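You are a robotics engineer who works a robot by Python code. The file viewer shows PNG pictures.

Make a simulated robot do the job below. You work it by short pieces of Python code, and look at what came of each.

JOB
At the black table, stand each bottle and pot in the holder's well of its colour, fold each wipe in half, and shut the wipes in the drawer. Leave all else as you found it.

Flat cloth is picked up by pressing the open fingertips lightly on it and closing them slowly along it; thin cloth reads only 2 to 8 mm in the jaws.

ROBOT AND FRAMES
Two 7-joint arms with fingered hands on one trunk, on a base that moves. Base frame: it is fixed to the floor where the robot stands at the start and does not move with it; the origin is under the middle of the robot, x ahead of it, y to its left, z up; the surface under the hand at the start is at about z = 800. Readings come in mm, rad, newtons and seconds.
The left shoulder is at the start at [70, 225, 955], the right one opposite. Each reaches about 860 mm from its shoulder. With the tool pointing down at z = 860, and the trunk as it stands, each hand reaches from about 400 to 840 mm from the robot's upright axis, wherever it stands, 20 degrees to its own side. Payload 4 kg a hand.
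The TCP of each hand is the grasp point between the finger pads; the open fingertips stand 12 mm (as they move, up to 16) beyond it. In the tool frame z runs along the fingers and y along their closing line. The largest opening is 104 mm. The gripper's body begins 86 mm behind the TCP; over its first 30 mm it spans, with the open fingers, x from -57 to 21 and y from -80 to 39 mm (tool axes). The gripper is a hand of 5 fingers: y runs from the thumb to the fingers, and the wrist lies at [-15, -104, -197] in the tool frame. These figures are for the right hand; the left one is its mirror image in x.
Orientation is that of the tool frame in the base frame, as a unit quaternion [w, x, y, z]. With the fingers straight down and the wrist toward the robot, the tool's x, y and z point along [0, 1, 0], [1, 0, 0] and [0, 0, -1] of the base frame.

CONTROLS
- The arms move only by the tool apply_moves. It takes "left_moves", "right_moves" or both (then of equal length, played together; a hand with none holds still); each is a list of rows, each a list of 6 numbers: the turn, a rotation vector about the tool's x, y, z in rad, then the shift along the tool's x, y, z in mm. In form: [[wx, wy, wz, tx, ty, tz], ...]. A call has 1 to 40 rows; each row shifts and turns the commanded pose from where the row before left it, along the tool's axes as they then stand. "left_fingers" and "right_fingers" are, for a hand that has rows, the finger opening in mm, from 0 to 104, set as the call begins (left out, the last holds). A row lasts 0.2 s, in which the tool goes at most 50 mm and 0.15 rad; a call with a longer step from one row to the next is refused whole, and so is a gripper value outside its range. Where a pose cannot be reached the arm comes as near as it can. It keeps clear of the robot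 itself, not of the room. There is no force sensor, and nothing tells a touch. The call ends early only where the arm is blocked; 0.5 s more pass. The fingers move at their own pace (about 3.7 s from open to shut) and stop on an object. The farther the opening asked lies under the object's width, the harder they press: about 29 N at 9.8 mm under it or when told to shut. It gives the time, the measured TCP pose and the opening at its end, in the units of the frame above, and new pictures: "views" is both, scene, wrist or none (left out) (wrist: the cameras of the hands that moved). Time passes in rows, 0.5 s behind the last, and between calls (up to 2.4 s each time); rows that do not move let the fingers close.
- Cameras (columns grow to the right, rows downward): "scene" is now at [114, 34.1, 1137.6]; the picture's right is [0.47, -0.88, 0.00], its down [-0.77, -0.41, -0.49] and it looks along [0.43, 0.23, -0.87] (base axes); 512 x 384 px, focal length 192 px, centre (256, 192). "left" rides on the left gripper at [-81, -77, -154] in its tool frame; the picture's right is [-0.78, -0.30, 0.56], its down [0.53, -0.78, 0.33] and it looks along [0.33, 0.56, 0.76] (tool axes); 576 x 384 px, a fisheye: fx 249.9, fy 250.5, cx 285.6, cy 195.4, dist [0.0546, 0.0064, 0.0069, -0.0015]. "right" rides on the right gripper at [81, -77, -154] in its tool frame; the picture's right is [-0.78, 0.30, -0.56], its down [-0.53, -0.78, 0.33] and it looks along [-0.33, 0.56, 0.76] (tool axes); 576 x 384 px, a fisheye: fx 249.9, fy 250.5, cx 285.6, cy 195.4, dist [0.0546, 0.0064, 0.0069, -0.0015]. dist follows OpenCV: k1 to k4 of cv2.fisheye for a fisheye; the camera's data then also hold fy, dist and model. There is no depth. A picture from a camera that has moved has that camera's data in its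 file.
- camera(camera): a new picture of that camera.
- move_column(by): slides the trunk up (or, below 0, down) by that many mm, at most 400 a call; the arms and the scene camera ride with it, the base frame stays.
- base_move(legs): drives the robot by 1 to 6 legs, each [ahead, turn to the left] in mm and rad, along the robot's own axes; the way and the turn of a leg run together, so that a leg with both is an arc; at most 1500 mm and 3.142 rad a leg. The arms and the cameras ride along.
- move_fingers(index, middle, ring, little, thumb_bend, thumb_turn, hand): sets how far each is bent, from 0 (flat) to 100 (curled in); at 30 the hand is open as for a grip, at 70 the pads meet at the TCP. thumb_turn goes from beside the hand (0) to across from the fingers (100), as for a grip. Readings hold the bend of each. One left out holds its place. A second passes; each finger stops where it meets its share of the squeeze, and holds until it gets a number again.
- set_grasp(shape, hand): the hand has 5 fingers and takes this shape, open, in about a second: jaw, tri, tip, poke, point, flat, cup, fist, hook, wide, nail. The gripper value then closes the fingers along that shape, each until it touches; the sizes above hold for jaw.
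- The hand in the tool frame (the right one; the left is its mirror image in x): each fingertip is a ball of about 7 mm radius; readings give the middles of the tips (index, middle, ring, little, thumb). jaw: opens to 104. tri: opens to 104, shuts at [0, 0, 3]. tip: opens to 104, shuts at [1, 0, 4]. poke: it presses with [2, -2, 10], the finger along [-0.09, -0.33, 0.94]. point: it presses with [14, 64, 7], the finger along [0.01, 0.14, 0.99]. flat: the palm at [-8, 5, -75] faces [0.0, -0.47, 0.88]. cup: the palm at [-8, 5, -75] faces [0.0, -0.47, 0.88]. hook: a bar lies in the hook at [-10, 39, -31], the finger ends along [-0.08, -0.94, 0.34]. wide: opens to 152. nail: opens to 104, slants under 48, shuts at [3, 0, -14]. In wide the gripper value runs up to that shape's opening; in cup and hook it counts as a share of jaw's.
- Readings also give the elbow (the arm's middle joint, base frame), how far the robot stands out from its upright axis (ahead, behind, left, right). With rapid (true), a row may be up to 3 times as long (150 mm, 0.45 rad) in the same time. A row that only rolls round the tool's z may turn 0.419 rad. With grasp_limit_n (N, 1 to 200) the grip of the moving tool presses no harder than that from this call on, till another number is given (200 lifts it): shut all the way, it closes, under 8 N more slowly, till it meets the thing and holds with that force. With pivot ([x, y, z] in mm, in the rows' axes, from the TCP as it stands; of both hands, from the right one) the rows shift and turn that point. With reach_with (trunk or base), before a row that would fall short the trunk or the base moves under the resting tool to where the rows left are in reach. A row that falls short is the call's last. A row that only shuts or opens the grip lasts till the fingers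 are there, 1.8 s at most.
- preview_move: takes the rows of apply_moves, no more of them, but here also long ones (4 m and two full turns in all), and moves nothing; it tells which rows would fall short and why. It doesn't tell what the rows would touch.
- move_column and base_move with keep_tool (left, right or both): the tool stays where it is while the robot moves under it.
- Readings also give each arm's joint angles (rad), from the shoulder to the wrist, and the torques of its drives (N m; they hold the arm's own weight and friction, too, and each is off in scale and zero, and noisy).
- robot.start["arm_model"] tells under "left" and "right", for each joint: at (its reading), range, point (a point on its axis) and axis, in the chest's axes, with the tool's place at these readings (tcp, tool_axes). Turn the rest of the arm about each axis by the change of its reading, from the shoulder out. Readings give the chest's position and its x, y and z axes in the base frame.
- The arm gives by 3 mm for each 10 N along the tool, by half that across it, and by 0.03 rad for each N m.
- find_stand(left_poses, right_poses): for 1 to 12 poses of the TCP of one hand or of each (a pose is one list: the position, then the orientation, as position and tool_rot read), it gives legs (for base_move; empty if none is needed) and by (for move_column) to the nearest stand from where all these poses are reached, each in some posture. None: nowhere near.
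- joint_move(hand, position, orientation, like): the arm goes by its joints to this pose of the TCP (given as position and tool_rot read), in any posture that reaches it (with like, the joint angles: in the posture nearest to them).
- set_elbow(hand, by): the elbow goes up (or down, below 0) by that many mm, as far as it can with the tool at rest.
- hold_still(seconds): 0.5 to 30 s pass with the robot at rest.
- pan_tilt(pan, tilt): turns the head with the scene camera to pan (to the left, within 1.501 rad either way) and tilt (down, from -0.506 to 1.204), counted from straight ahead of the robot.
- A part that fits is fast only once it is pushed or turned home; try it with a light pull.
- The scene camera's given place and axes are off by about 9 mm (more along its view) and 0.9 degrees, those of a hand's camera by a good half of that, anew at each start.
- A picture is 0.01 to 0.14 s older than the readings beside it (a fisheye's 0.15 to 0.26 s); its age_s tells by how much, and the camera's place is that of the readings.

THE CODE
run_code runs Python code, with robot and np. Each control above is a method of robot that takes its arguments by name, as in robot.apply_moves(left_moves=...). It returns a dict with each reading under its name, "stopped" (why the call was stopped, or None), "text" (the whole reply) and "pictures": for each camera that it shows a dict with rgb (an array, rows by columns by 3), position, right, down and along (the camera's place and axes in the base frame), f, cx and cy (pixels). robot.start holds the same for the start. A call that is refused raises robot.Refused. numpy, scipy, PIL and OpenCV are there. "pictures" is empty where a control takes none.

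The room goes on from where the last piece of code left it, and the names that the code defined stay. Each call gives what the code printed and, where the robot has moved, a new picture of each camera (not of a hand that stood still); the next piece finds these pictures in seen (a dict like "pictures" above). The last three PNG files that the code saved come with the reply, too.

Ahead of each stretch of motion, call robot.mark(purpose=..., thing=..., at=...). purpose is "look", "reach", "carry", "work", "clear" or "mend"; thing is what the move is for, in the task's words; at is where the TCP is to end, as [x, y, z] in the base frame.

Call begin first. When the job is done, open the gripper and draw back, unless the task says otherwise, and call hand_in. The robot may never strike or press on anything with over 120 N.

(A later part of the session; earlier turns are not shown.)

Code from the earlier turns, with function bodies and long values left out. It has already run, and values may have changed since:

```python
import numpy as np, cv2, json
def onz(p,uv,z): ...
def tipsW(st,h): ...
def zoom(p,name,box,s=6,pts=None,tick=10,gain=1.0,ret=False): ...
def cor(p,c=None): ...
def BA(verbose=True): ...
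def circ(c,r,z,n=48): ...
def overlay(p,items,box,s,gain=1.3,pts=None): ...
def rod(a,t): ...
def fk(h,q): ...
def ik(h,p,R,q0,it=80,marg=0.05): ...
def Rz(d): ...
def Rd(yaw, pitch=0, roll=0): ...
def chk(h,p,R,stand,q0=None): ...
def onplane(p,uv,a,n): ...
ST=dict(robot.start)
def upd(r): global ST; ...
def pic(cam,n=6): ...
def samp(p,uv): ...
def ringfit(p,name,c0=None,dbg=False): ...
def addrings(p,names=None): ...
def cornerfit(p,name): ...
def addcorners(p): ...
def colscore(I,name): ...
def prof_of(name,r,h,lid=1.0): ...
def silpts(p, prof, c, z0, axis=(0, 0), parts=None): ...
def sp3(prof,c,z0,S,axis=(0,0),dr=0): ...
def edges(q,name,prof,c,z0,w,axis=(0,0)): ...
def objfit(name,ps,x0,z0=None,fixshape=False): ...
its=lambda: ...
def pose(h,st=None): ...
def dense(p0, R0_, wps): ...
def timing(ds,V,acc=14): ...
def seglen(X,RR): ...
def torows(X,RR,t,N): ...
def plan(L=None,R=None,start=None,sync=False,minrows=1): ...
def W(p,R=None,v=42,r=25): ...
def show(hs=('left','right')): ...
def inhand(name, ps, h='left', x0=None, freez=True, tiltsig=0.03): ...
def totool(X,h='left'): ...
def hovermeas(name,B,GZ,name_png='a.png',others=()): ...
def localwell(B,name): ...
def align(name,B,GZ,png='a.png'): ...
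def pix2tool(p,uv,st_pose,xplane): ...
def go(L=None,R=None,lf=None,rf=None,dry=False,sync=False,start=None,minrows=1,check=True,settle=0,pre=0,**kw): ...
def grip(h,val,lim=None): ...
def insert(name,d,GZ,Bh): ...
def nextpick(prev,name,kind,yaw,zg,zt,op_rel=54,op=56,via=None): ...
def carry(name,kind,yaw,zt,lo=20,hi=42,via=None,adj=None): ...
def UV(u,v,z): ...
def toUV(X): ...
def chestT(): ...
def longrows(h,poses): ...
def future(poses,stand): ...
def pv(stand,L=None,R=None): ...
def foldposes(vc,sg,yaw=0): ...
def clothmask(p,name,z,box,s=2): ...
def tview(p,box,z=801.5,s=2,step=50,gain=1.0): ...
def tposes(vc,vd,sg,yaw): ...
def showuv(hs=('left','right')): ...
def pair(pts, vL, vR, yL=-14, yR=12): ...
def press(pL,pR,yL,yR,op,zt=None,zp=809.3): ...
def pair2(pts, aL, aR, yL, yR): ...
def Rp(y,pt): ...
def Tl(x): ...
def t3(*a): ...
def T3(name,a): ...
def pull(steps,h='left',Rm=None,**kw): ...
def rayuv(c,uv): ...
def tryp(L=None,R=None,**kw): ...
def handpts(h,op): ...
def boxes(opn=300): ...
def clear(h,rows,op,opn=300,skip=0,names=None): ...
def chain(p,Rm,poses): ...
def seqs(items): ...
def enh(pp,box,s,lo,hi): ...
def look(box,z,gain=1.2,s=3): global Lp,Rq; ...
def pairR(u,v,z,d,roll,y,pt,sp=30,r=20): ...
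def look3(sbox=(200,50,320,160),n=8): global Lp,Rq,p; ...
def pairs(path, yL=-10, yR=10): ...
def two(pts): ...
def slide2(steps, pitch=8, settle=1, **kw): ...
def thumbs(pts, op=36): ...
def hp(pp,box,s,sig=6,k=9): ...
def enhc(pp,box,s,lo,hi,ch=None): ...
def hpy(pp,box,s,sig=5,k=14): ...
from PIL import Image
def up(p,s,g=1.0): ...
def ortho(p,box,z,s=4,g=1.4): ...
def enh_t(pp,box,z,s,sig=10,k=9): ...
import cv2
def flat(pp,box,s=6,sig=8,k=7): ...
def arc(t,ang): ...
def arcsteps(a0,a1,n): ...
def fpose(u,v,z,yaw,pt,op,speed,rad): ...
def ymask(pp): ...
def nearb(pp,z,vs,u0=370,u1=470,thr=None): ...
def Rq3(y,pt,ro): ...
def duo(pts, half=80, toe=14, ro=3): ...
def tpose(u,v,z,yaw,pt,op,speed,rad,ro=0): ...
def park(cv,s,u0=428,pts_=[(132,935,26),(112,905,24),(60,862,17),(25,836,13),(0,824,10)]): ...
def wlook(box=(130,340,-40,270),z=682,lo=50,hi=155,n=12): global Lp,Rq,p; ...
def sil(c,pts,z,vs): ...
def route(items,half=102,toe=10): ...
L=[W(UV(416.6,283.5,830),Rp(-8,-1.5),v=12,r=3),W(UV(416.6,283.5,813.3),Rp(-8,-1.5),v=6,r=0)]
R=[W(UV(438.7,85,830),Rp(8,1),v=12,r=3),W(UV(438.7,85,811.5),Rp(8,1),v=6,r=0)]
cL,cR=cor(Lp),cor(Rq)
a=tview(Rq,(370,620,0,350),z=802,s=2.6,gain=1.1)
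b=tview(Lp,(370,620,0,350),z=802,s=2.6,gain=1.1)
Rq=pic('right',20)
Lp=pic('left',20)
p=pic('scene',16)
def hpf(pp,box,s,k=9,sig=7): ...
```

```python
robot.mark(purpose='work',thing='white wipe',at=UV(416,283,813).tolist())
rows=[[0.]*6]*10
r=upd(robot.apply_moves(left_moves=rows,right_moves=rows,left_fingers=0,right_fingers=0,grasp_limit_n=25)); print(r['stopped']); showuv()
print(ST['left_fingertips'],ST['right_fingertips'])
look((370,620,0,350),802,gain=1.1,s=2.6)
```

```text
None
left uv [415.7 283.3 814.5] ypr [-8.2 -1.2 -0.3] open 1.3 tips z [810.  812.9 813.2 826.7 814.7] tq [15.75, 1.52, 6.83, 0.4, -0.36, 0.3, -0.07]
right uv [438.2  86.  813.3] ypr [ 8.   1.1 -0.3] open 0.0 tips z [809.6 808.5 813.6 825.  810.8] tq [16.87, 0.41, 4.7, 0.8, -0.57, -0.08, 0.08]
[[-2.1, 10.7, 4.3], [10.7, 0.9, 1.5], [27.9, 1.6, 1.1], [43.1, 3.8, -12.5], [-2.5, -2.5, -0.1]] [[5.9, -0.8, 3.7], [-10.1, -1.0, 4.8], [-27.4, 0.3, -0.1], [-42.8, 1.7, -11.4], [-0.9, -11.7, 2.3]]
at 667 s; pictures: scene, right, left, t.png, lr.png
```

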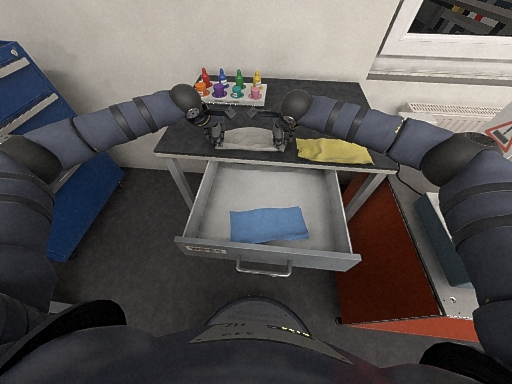

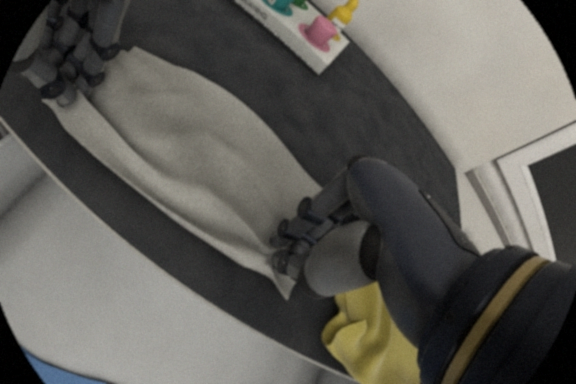

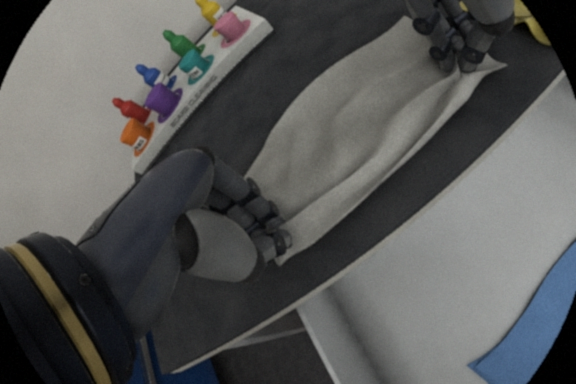

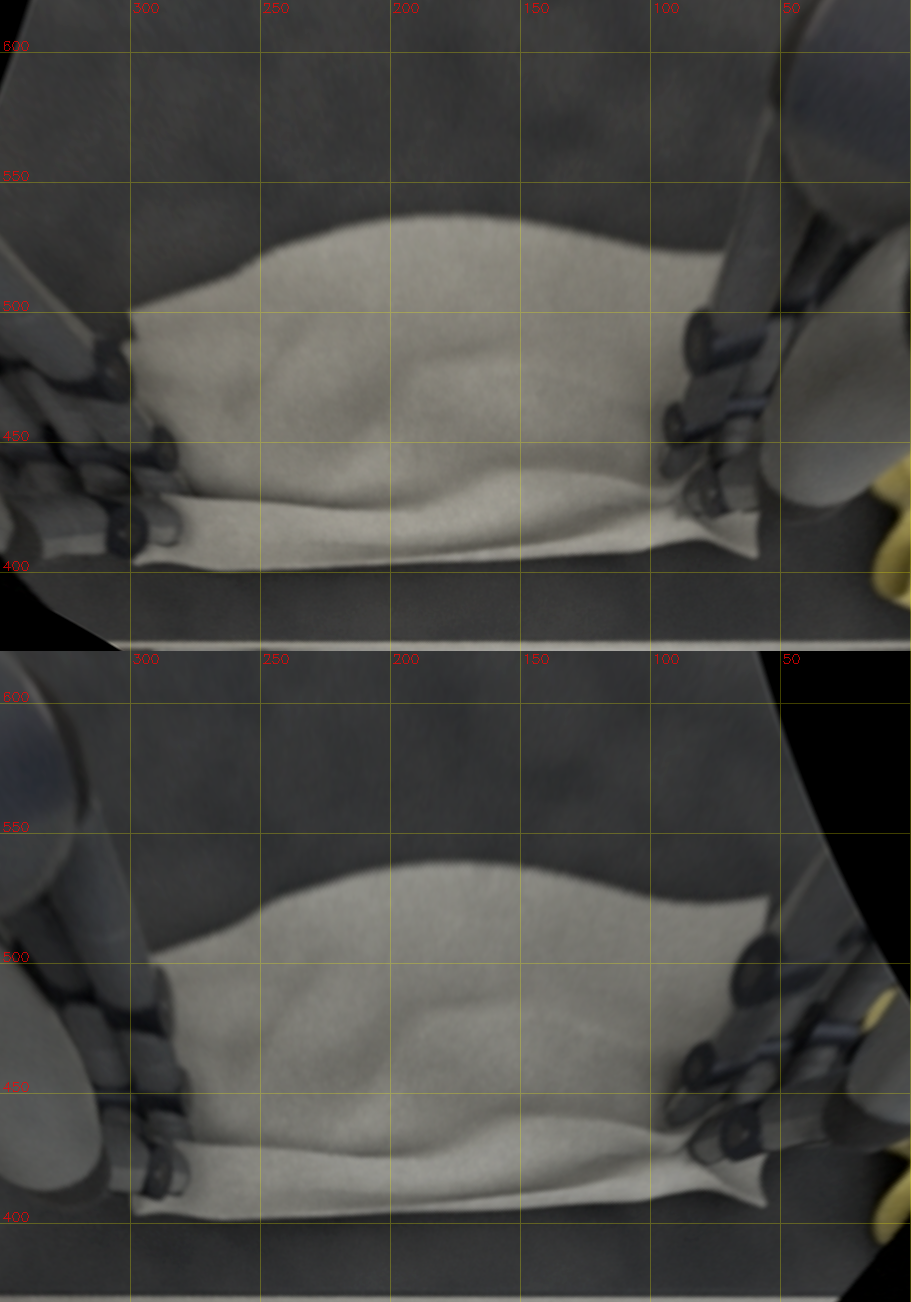

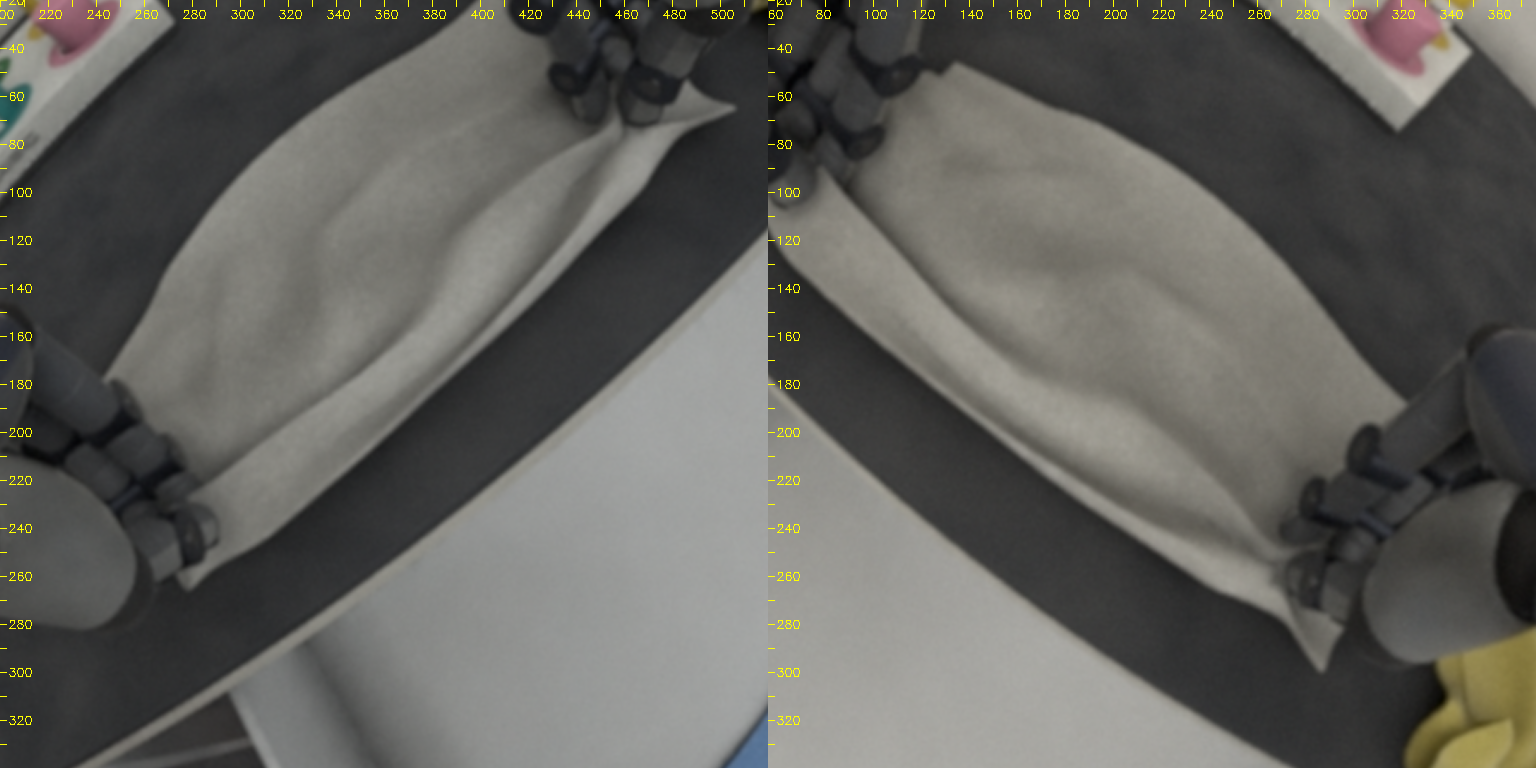

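```python
robot.mark(purpose='work',thing='white wipe',at=UV(570,283,948).tolist())
g=2.0
L=[W(UV(420,283.5,842+g),Rp(-8,0),v=12,r=14),W(UV(470,283.5,915+g),Rp(-8,8),v=20,r=30),W(UV(570,283.5,950+g),Rp(-8,18),v=20,r=0)]
R=[W(UV(439,85,842+g),Rp(8,1),v=12,r=14),W(UV(478,84.5,915+g),Rp(8,8),v=20,r=30),W(UV(574,84.5,950+g),Rp(8,18),v=20,r=0)]
print(tryp(L,R,sync=True))
r=go(L,R,sync=True,settle=2); showuv()
print(ST['left_fingertips'],ST['right_fingertips'])
look3(sbox=(190,50,330,160))
Image.fromarray(np.hstack([enhc(Lp,(220,20,540,384),2.4,30,170),enhc(Rq,(36,20,356,384),2.4,30,170)])).save('lr2.png')
zoom(p,'s3.png',(190,50,330,160),s=9,gain=1.1)
```

```text
(14, 'every row is in reach')
left [529.5 355.4 950.4] yaw/pitch/roll [-1.  17.7  2.6] open 0.0 elbow [88.0, 480.0, 1049.0] q [1.54, 0.51, -1.32, 1.11, 0.94, -0.93, 0.55]
right [558.8 157.4 950. ] yaw/pitch/roll [15.8 17.9 -2.3] open 0.0 elbow [198.0, -121.0, 1072.0] q [1.62, 0.11, -1.47, 0.87, -2.26, 0.95, -2.35]
t 670.7 base [-229.5, 71.3, 0.132] chest z 1053.4
left uv [571.4 283.2 950.4] ypr [-8.5 17.7  2.6] open 0.0 tips z [948.  949.5 950.9 964.5 950.6] tq [19.95, 0.78, 6.81, 0.76, -0.81, 0.84, 0.06]
right uv [574.6  83.1 950. ] ypr [ 8.3 17.9 -2.3] open 0.0 tips z [946.8 946.  951.3 963.  944.4] tq [21.59, 0.49, 4.57, 0.59, -0.82, -0.6, 0.11]
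[[-5.6, 11.7, 6.0], [10.0, -1.3, 1.0], [27.8, -0.3, 0.7], [42.3, 2.3, -12.1], [-4.7, 1.4, 0.0]] [[7.1, 0.3, 3.2], [-11.1, -0.3, 4.6], [-27.4, 0.3, -0.1], [-42.8, 1.7, -11.4], [-0.9, -11.1, 2.3]]
at 672 s; pictures: scene, right, left, s.png, lr2.png, s3.png
```

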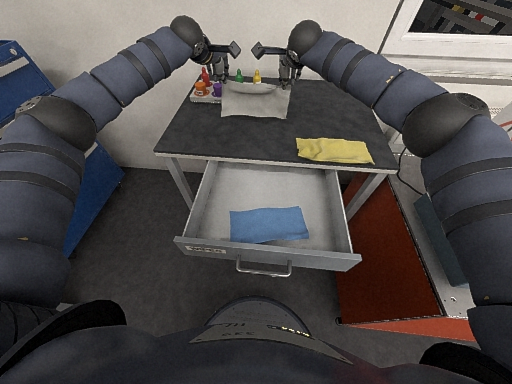

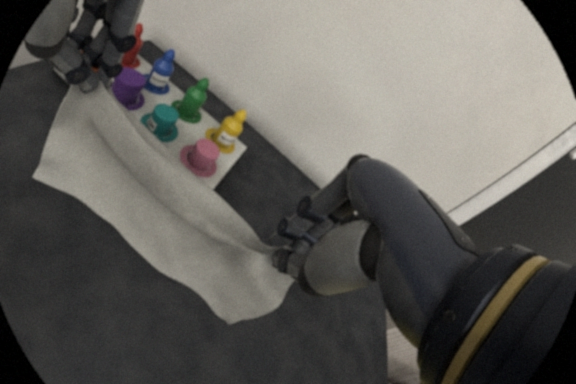

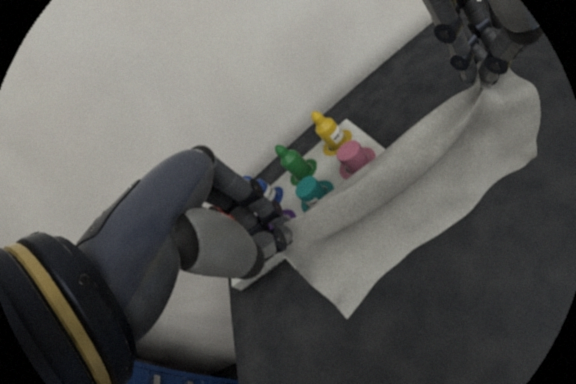

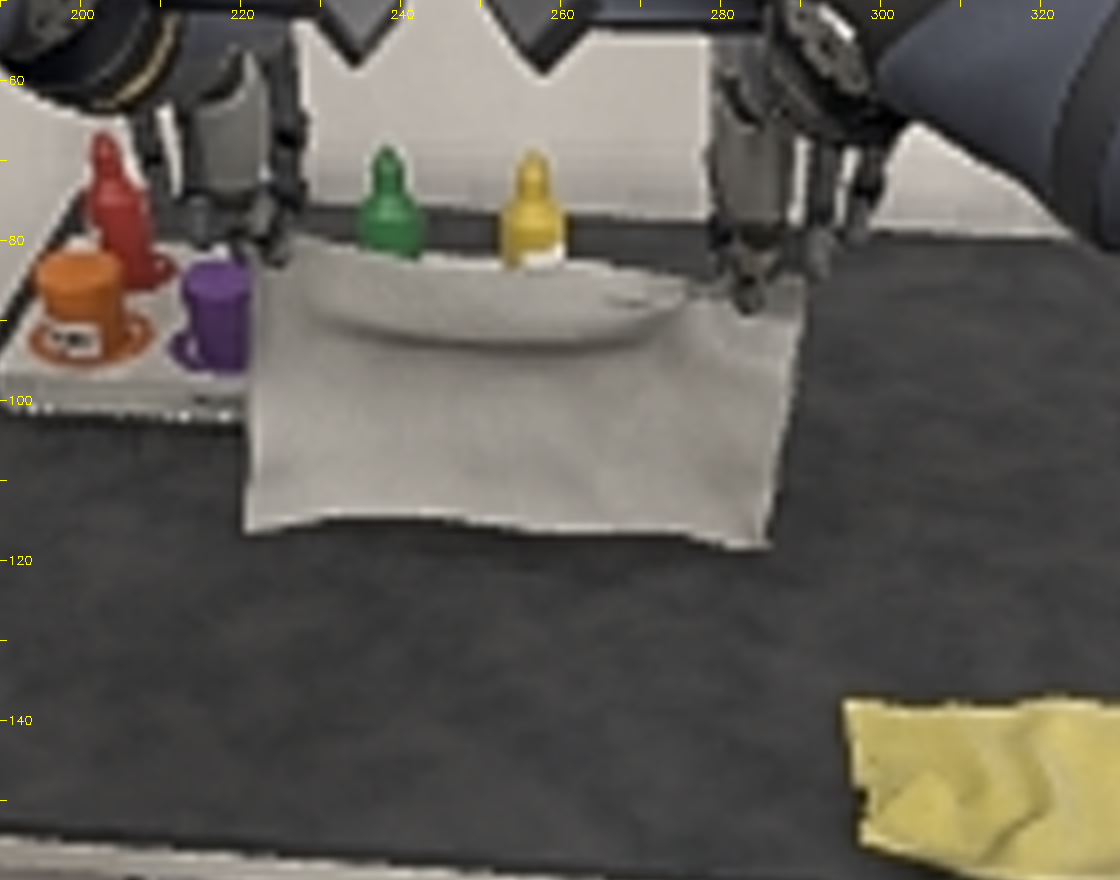

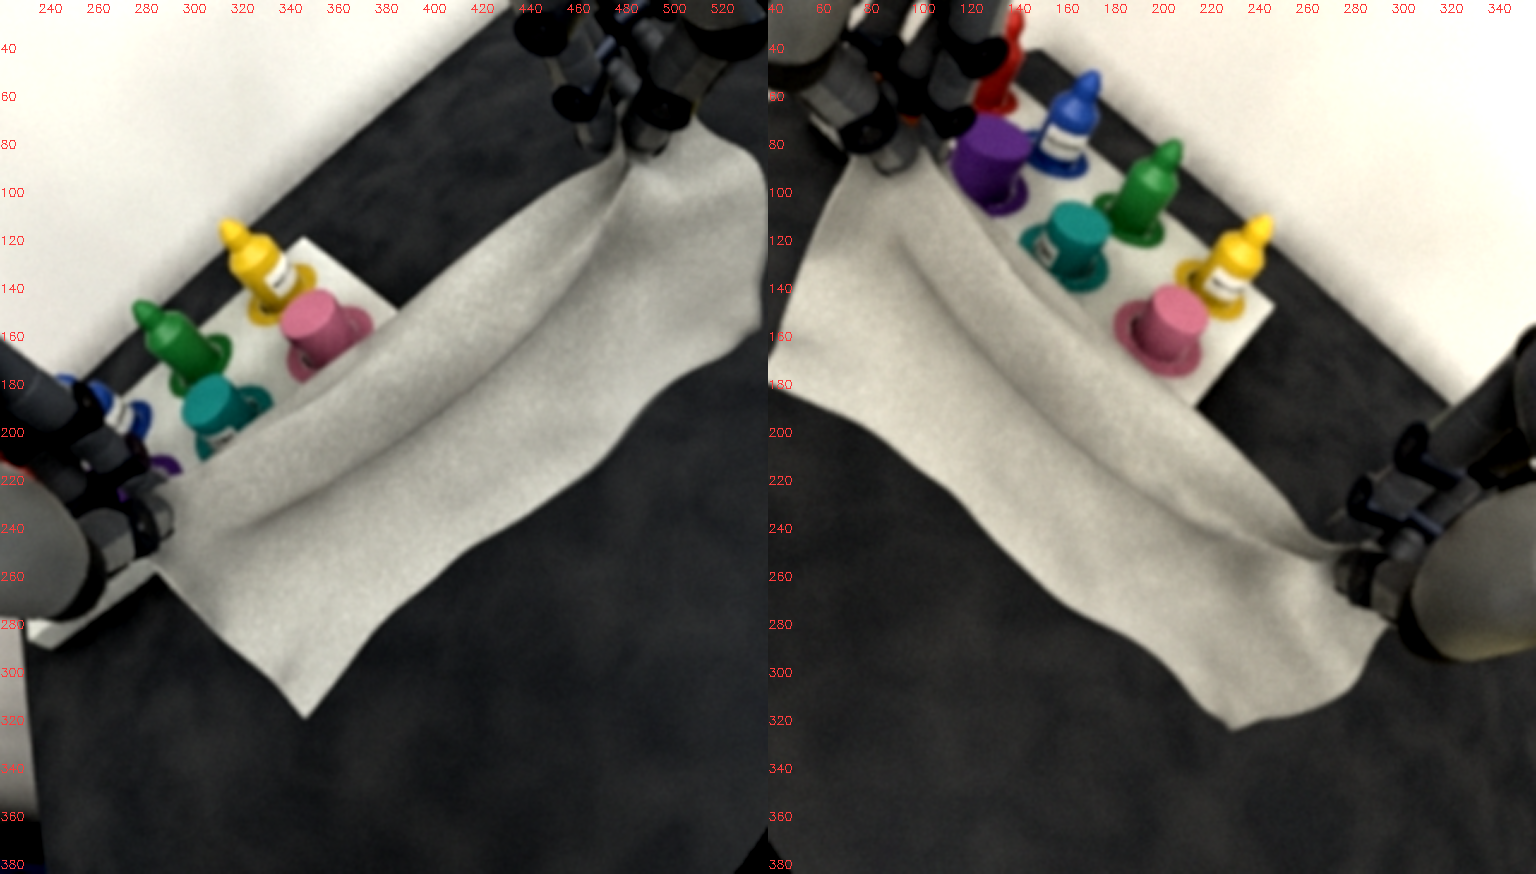

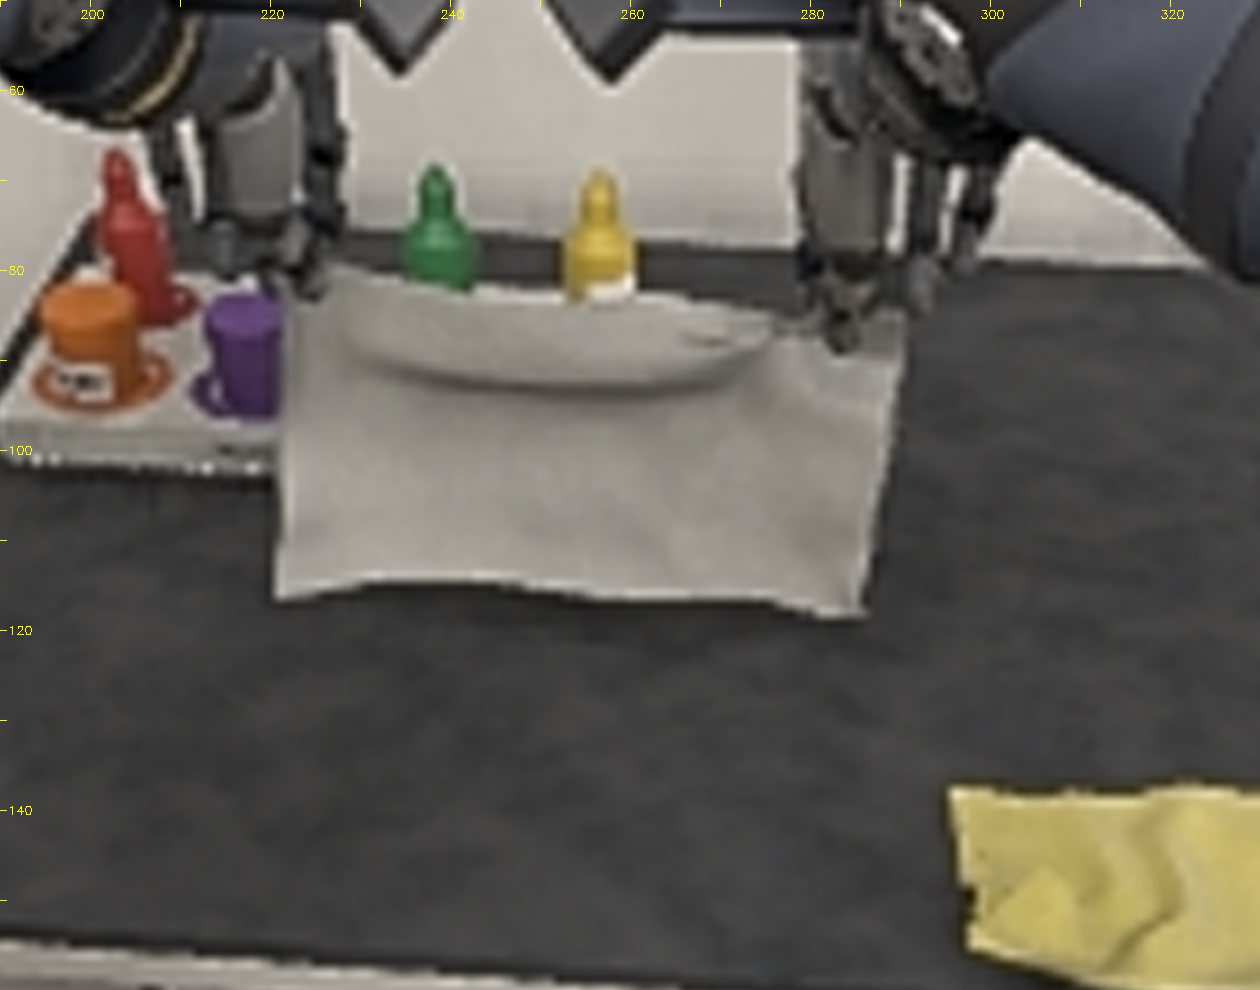

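```python
cL,cR,cS=cor(Lp),cor(Rq),cor(p)
a=T3('near left',[(cL,(346.5,319)),(cR,(33,177)),(cS,(220.7,116.5))])
b=T3('near right',[(cL,(536,156)),(cR,(229,324)),(cS,(286.3,118.5))])
for h,c in (('left',a),('right',b)):
    t=np.array([toUV(x) for x in tipsW(ST,h)]); print(h,t[[0,4]].round(1),np.linalg.norm(t[4]-c))
print(np.linalg.norm(a-b))
T3('smile',[(cL,(405,193)),(cR,(172,208))])
```

```text
near left [538.3 300.4 836.6] [[0.1, -0.4], [-0.3, 0.1], [-0.1, 0.0]]
near right [542.1  57.8 842.9] [[-0.6, 0.1], [0.2, 0.6], [-0.0, -0.0]]
left [[583.5 276.1 948. ]
 [572.1 278.4 950.6]] 120.89012085705305
right [[574.9  90.2 946.8]
 [564.9  80.7 944.4]] 106.59664832190936
242.7634213036912
smile [627.7 174.9 828.9] [[-0.6, -0.6], [-0.4, 0.7]]
at 672 s; pictures: none, as the robot has not moved
```

```python
robot.mark(purpose='work',thing='white wipe',at=UV(424,283,822).tolist())
pts=[(566,922,3,14,10),(528,912,1,14,18),(482,872,5,15,20),(447,837,8,13,12),(424,822,9,10,0)]
P=dict(L=[W(UV(u,283.5,z),Rp(-8,pt),v=s,r=rr) for u,z,pt,s,rr in pts],R=[W(UV(u+3,83,z),Rp(8,pt),v=s,r=rr) for u,z,pt,s,rr in pts])
print(tryp(**P,sync=True))
r=go(**P,sync=True,settle=1); showuv()
print(ST['left_fingertips'],ST['right_fingertips'])
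look((370,620,0,350),802,gain=1.1,s=2.6)
```

```text
(21, 'every row is in reach')
left [382.7 336.2 822.9] yaw/pitch/roll [-0.4  8.4  1.5] open 0.0 elbow [17.0, 553.0, 1001.0] q [1.34, 0.81, -1.41, 1.74, 0.78, -1.07, 0.93]
right [412.6 137.9 822.3] yaw/pitch/roll [15.3  8.8 -1.2] open 0.0 elbow [194.0, -203.0, 1032.0] q [1.51, 0.36, -1.64, 1.56, -2.4, 1.16, -1.88]
t 676.4 base [-229.5, 71.3, 0.132] chest z 1053.5
left uv [423.3 283.4 822.9] ypr [-7.9  8.4  1.5] open 0.0 tips z [818.5 822.  822.9 836.3 823. ] tq [16.22, 2.17, 7.59, 0.22, -0.66, 0.06, -0.12]
right uv [427.1  82.9 822.3] ypr [ 7.8  8.8 -1.2] open 0.0 tips z [818.9 817.9 823.  834.7 818.3] tq [18.28, 0.76, 6.22, 0.35, -0.7, -0.05, 0.03]
[[-5.6, 11.7, 6.0], [10.0, -1.3, 1.0], [27.8, -0.3, 0.7], [42.3, 2.3, -12.1], [-4.7, 1.4, 0.0]] [[7.4, 1.4, 3.5], [-11.1, -0.3, 4.6], [-27.4, 0.3, -0.1], [-42.8, 1.7, -11.4], [-0.9, -11.1, 2.3]]
at 676 s; pictures: scene, right, left, t.png, lr.png
```

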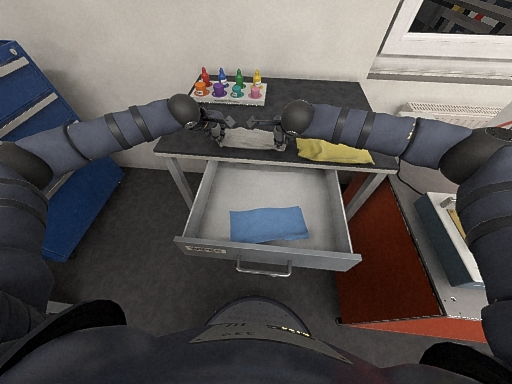

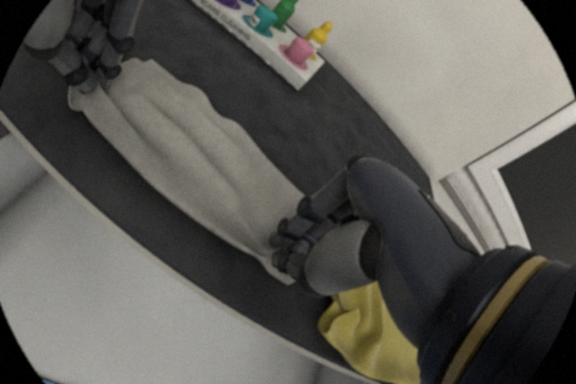

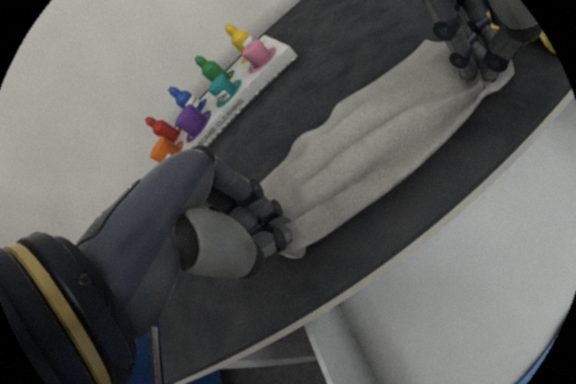

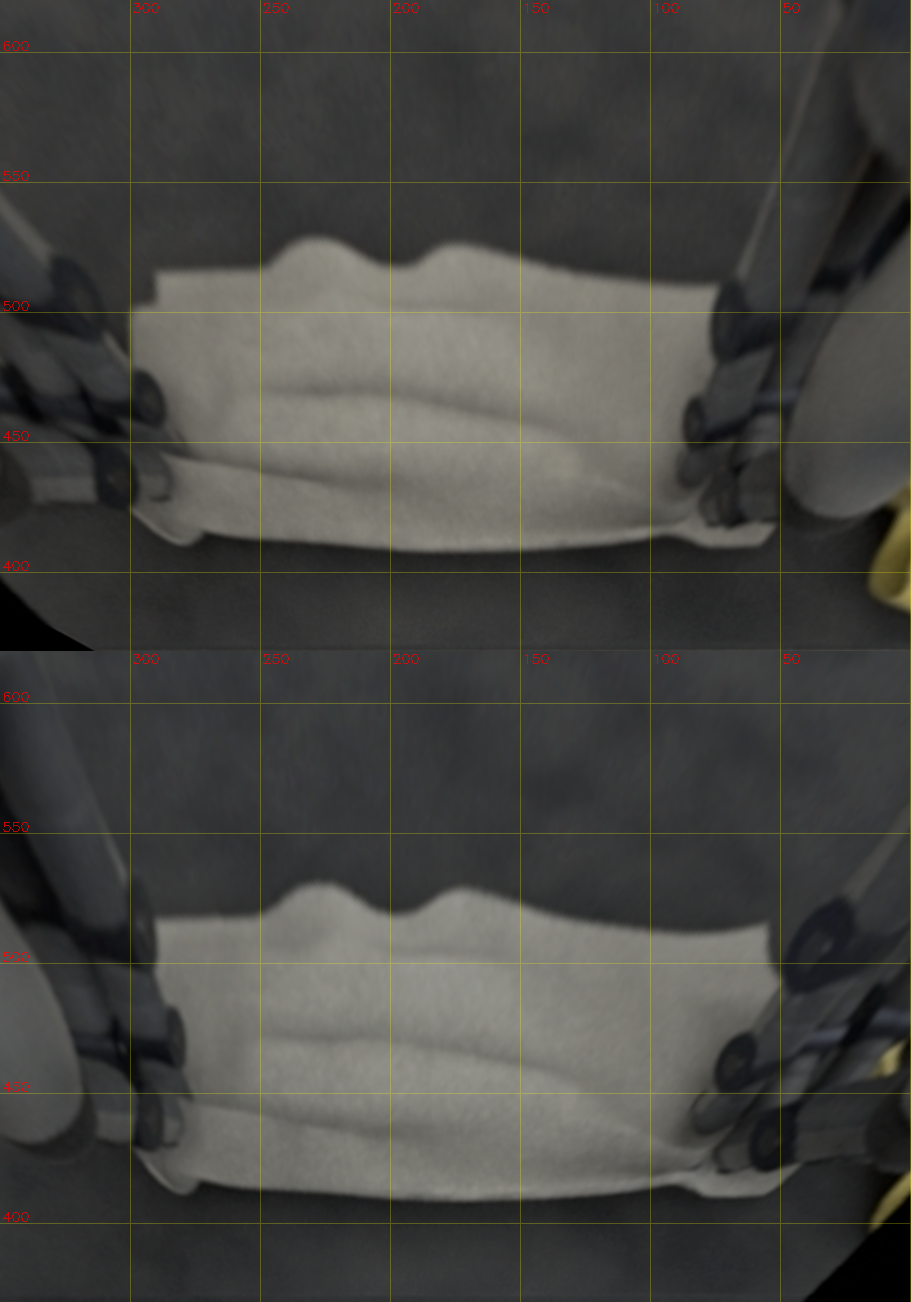

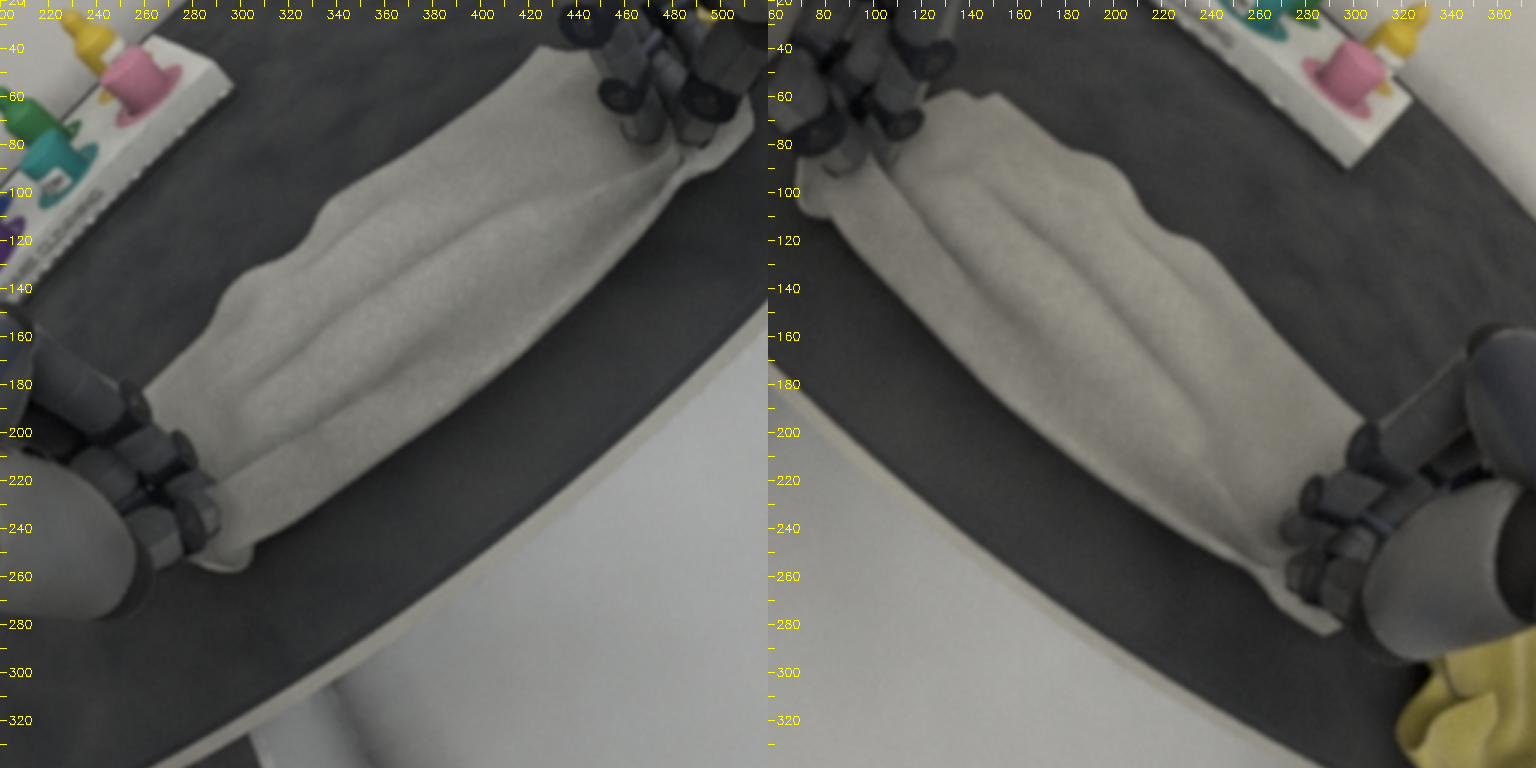

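```python
Rq=pic('right',24); Lp=pic('left',24); p=pic('scene',16)
def hpimg(pp,k=8,sig=7,thr=95):
    a=np.array(pp['rgb'],np.float32); g=a.mean(2); m=cv2.erode((g>thr).astype(np.float32),np.ones((3,3)))
    b=cv2.GaussianBlur(g*m,(0,0),sig)/(cv2.GaussianBlur(m,(0,0),sig)+1e-3)
    d=np.clip(128+k*(cv2.GaussianBlur(g,(0,0),0.6)-b),0,255)*m+(1-m)*g*0.6
    q=dict(pp); q['rgb']=np.dstack([d]*3); return q
a=tview(hpimg(Rq),(390,550,30,330),z=803,s=4.2); b=tview(hpimg(Lp),(390,550,30,330),z=803,s=4.2)
Image.fromarray(np.vstack([a,b]).astype(np.uint8)).save('t3.png')
Image.fromarray(enhc(p,(205,118,300,160),16,100,200)).save('s.png')
```

```text
at 676 s; pictures: t3.png, s.png
```

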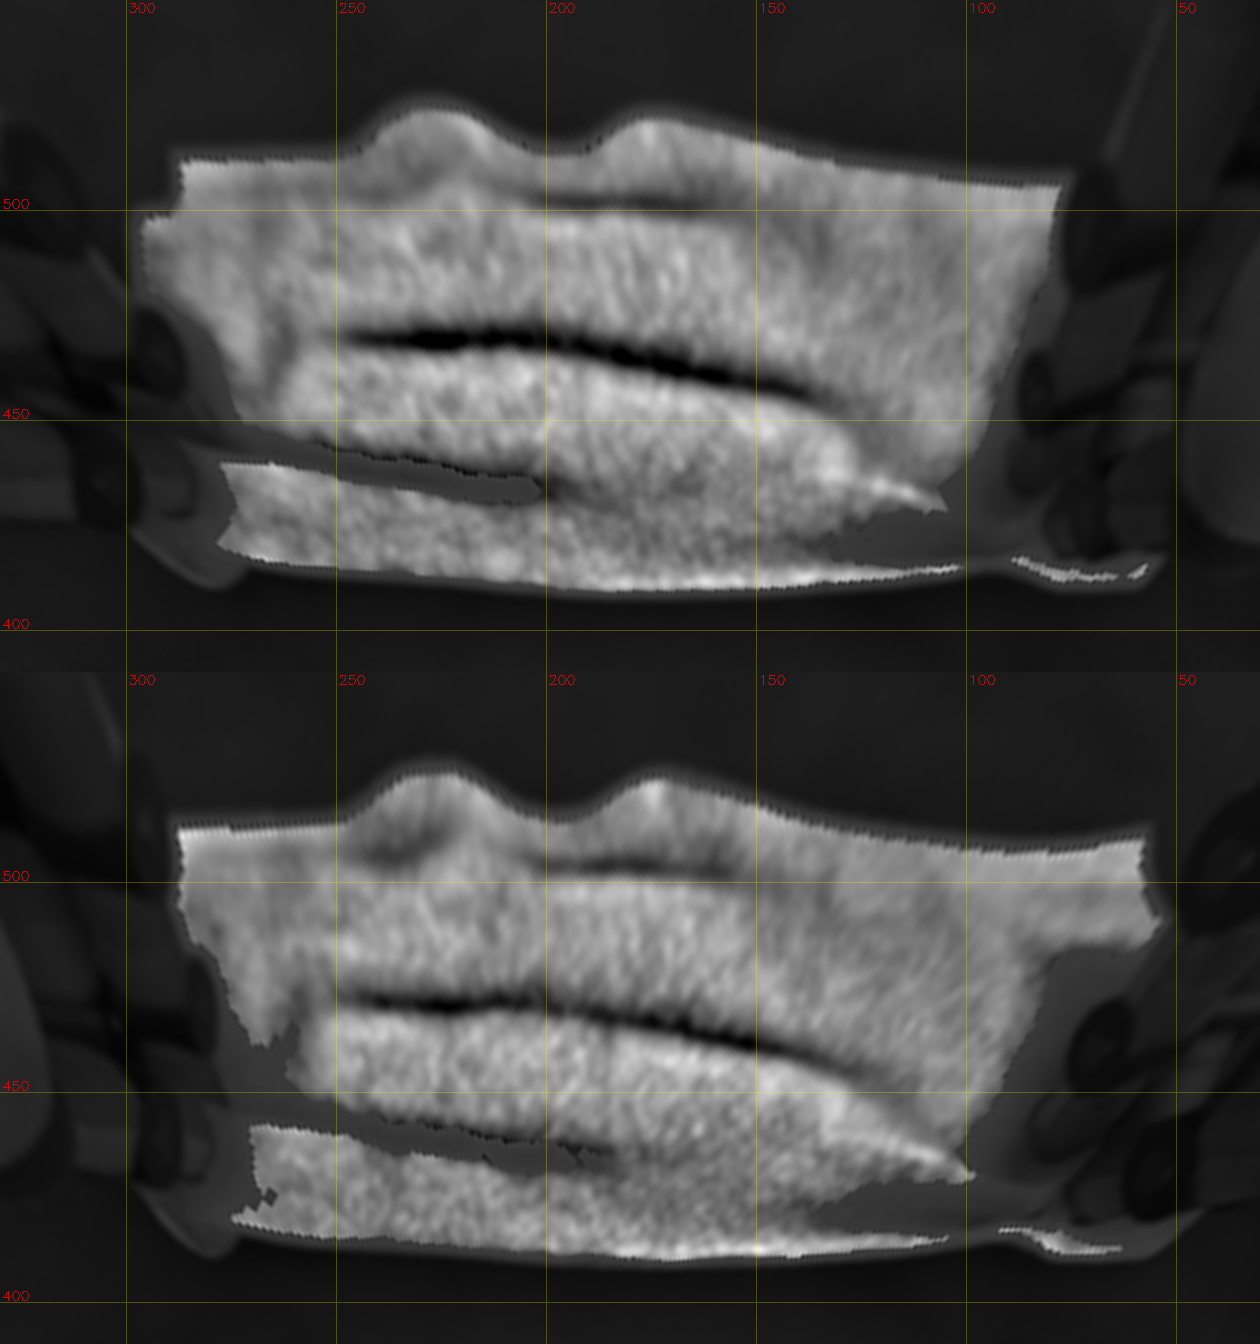

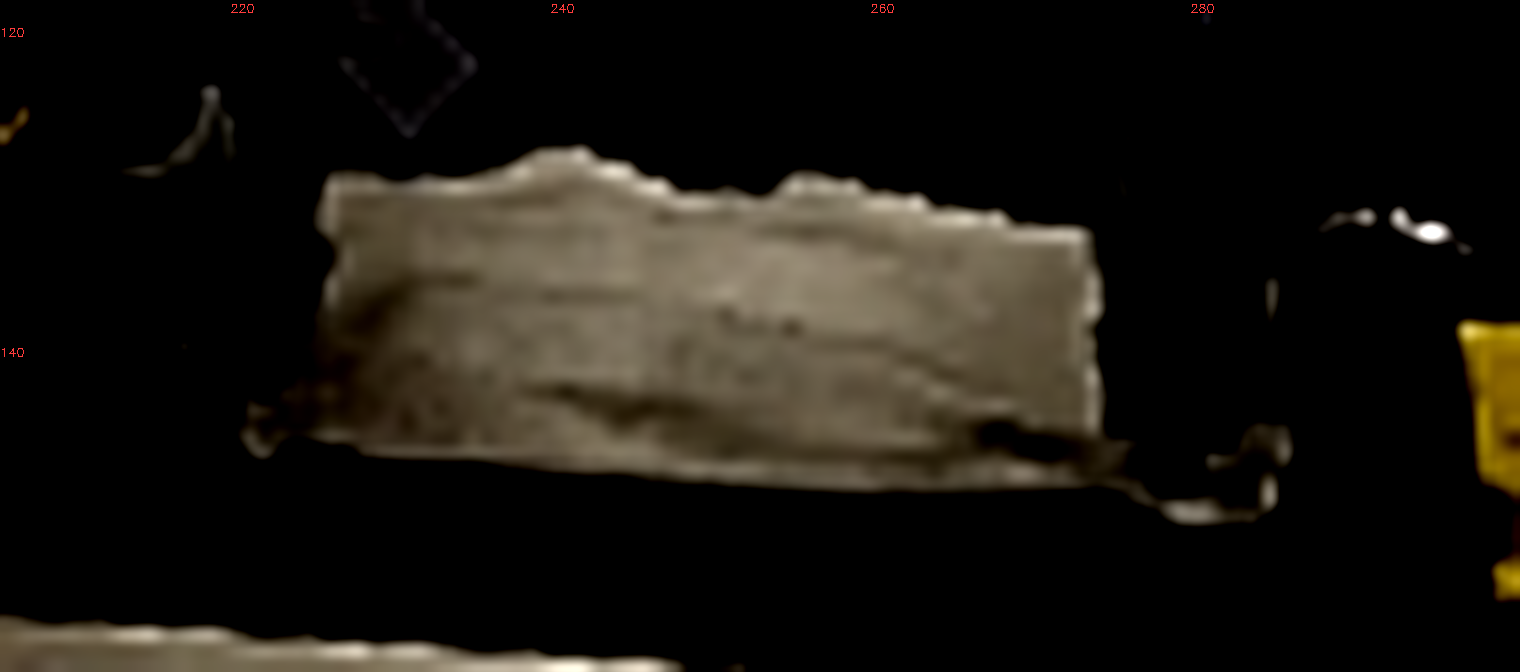

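```python
robot.mark(purpose='work',thing='white wipe',at=UV(405,285,812).tolist())
P=dict(L=[W(UV(423,283.5,812.2),Rp(-8,0.3),v=5,r=0)],R=[W(UV(425,83,811.7),Rp(8,0.3),v=5,r=0)])
r=go(**P,sync=True); showuv()
rows=[[0,0,0,0,-1.2,0]]+[[0,0,0,0,-2.6,0]]*6+[[0,0,0,0,-1.0,0]]+[[0.]*6]*2
r=upd(robot.apply_moves(left_moves=rows,right_moves=rows,left_fingers=38,right_fingers=38)); print(r['stopped']); showuv()
for h in ('left','right'): print(h,np.array([toUV(x) for x in tipsW(ST,h)]).round(1).tolist())
look((360,610,0,350),802,gain=1.1,s=2.6)
```

```text
left [382.9 336.1 815.1] yaw/pitch/roll [-0.8  1.1  0. ] open 0.0 elbow [29.0, 543.0, 1004.0] q [1.36, 0.76, -1.4, 1.63, 0.96, -1.11, 0.81]
right [411.  137.9 814.3] yaw/pitch/roll [15.8  0.5 -0.3] open 0.0 elbow [195.9, -191.0, 1033.0] q [1.51, 0.32, -1.62, 1.44, -2.2, 1.16, -2.03]
t 679.1 base [-229.5, 71.3, 0.132] chest z 1053.5
left uv [423.5 283.2 815.1] ypr [-8.3  1.1  0. ] open 0.0 tips z [809.3 814.1 814.4 827.2 815.1] tq [13.28, 1.68, 4.15, -0.12, -0.08, -0.69, -0.23]
right uv [425.5  83.1 814.3] ypr [ 8.3  0.5 -0.3] open 0.0 tips z [810.8 810.  814.6 826.  811.9] tq [17.1, -0.14, 5.04, 1.07, -0.14, 0.17, 0.06]
None
left uv [406.4 286.1 813.3] ypr [-8.3  1.   0. ] open 36.7 tips z [809.3 809.7 813.7 826.1 809.8] tq [13.68, 1.4, 5.94, 0.78, -0.08, -0.15, -0.11]
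right uv [407.6  80.1 813. ] ypr [ 8.3  0.6 -0.2] open 36.7 tips z [809.6 808.3 813.8 825.6 809.4] tq [16.14, 0.0, 5.32, 1.13, -0.03, -0.08, 0.08]
left [[430.4, 276.9, 809.3], [433.2, 293.3, 809.7], [437.3, 309.4, 813.7], [439.9, 323.8, 826.1], [379.9, 290.0, 809.8]]
right [[430.6, 89.5, 809.6], [433.0, 73.5, 808.3], [438.2, 57.6, 813.8], [442.0, 41.5, 825.6], [381.0, 76.0, 809.4]]
at 682 s; pictures: scene, right, left, t.png, lr.png
```

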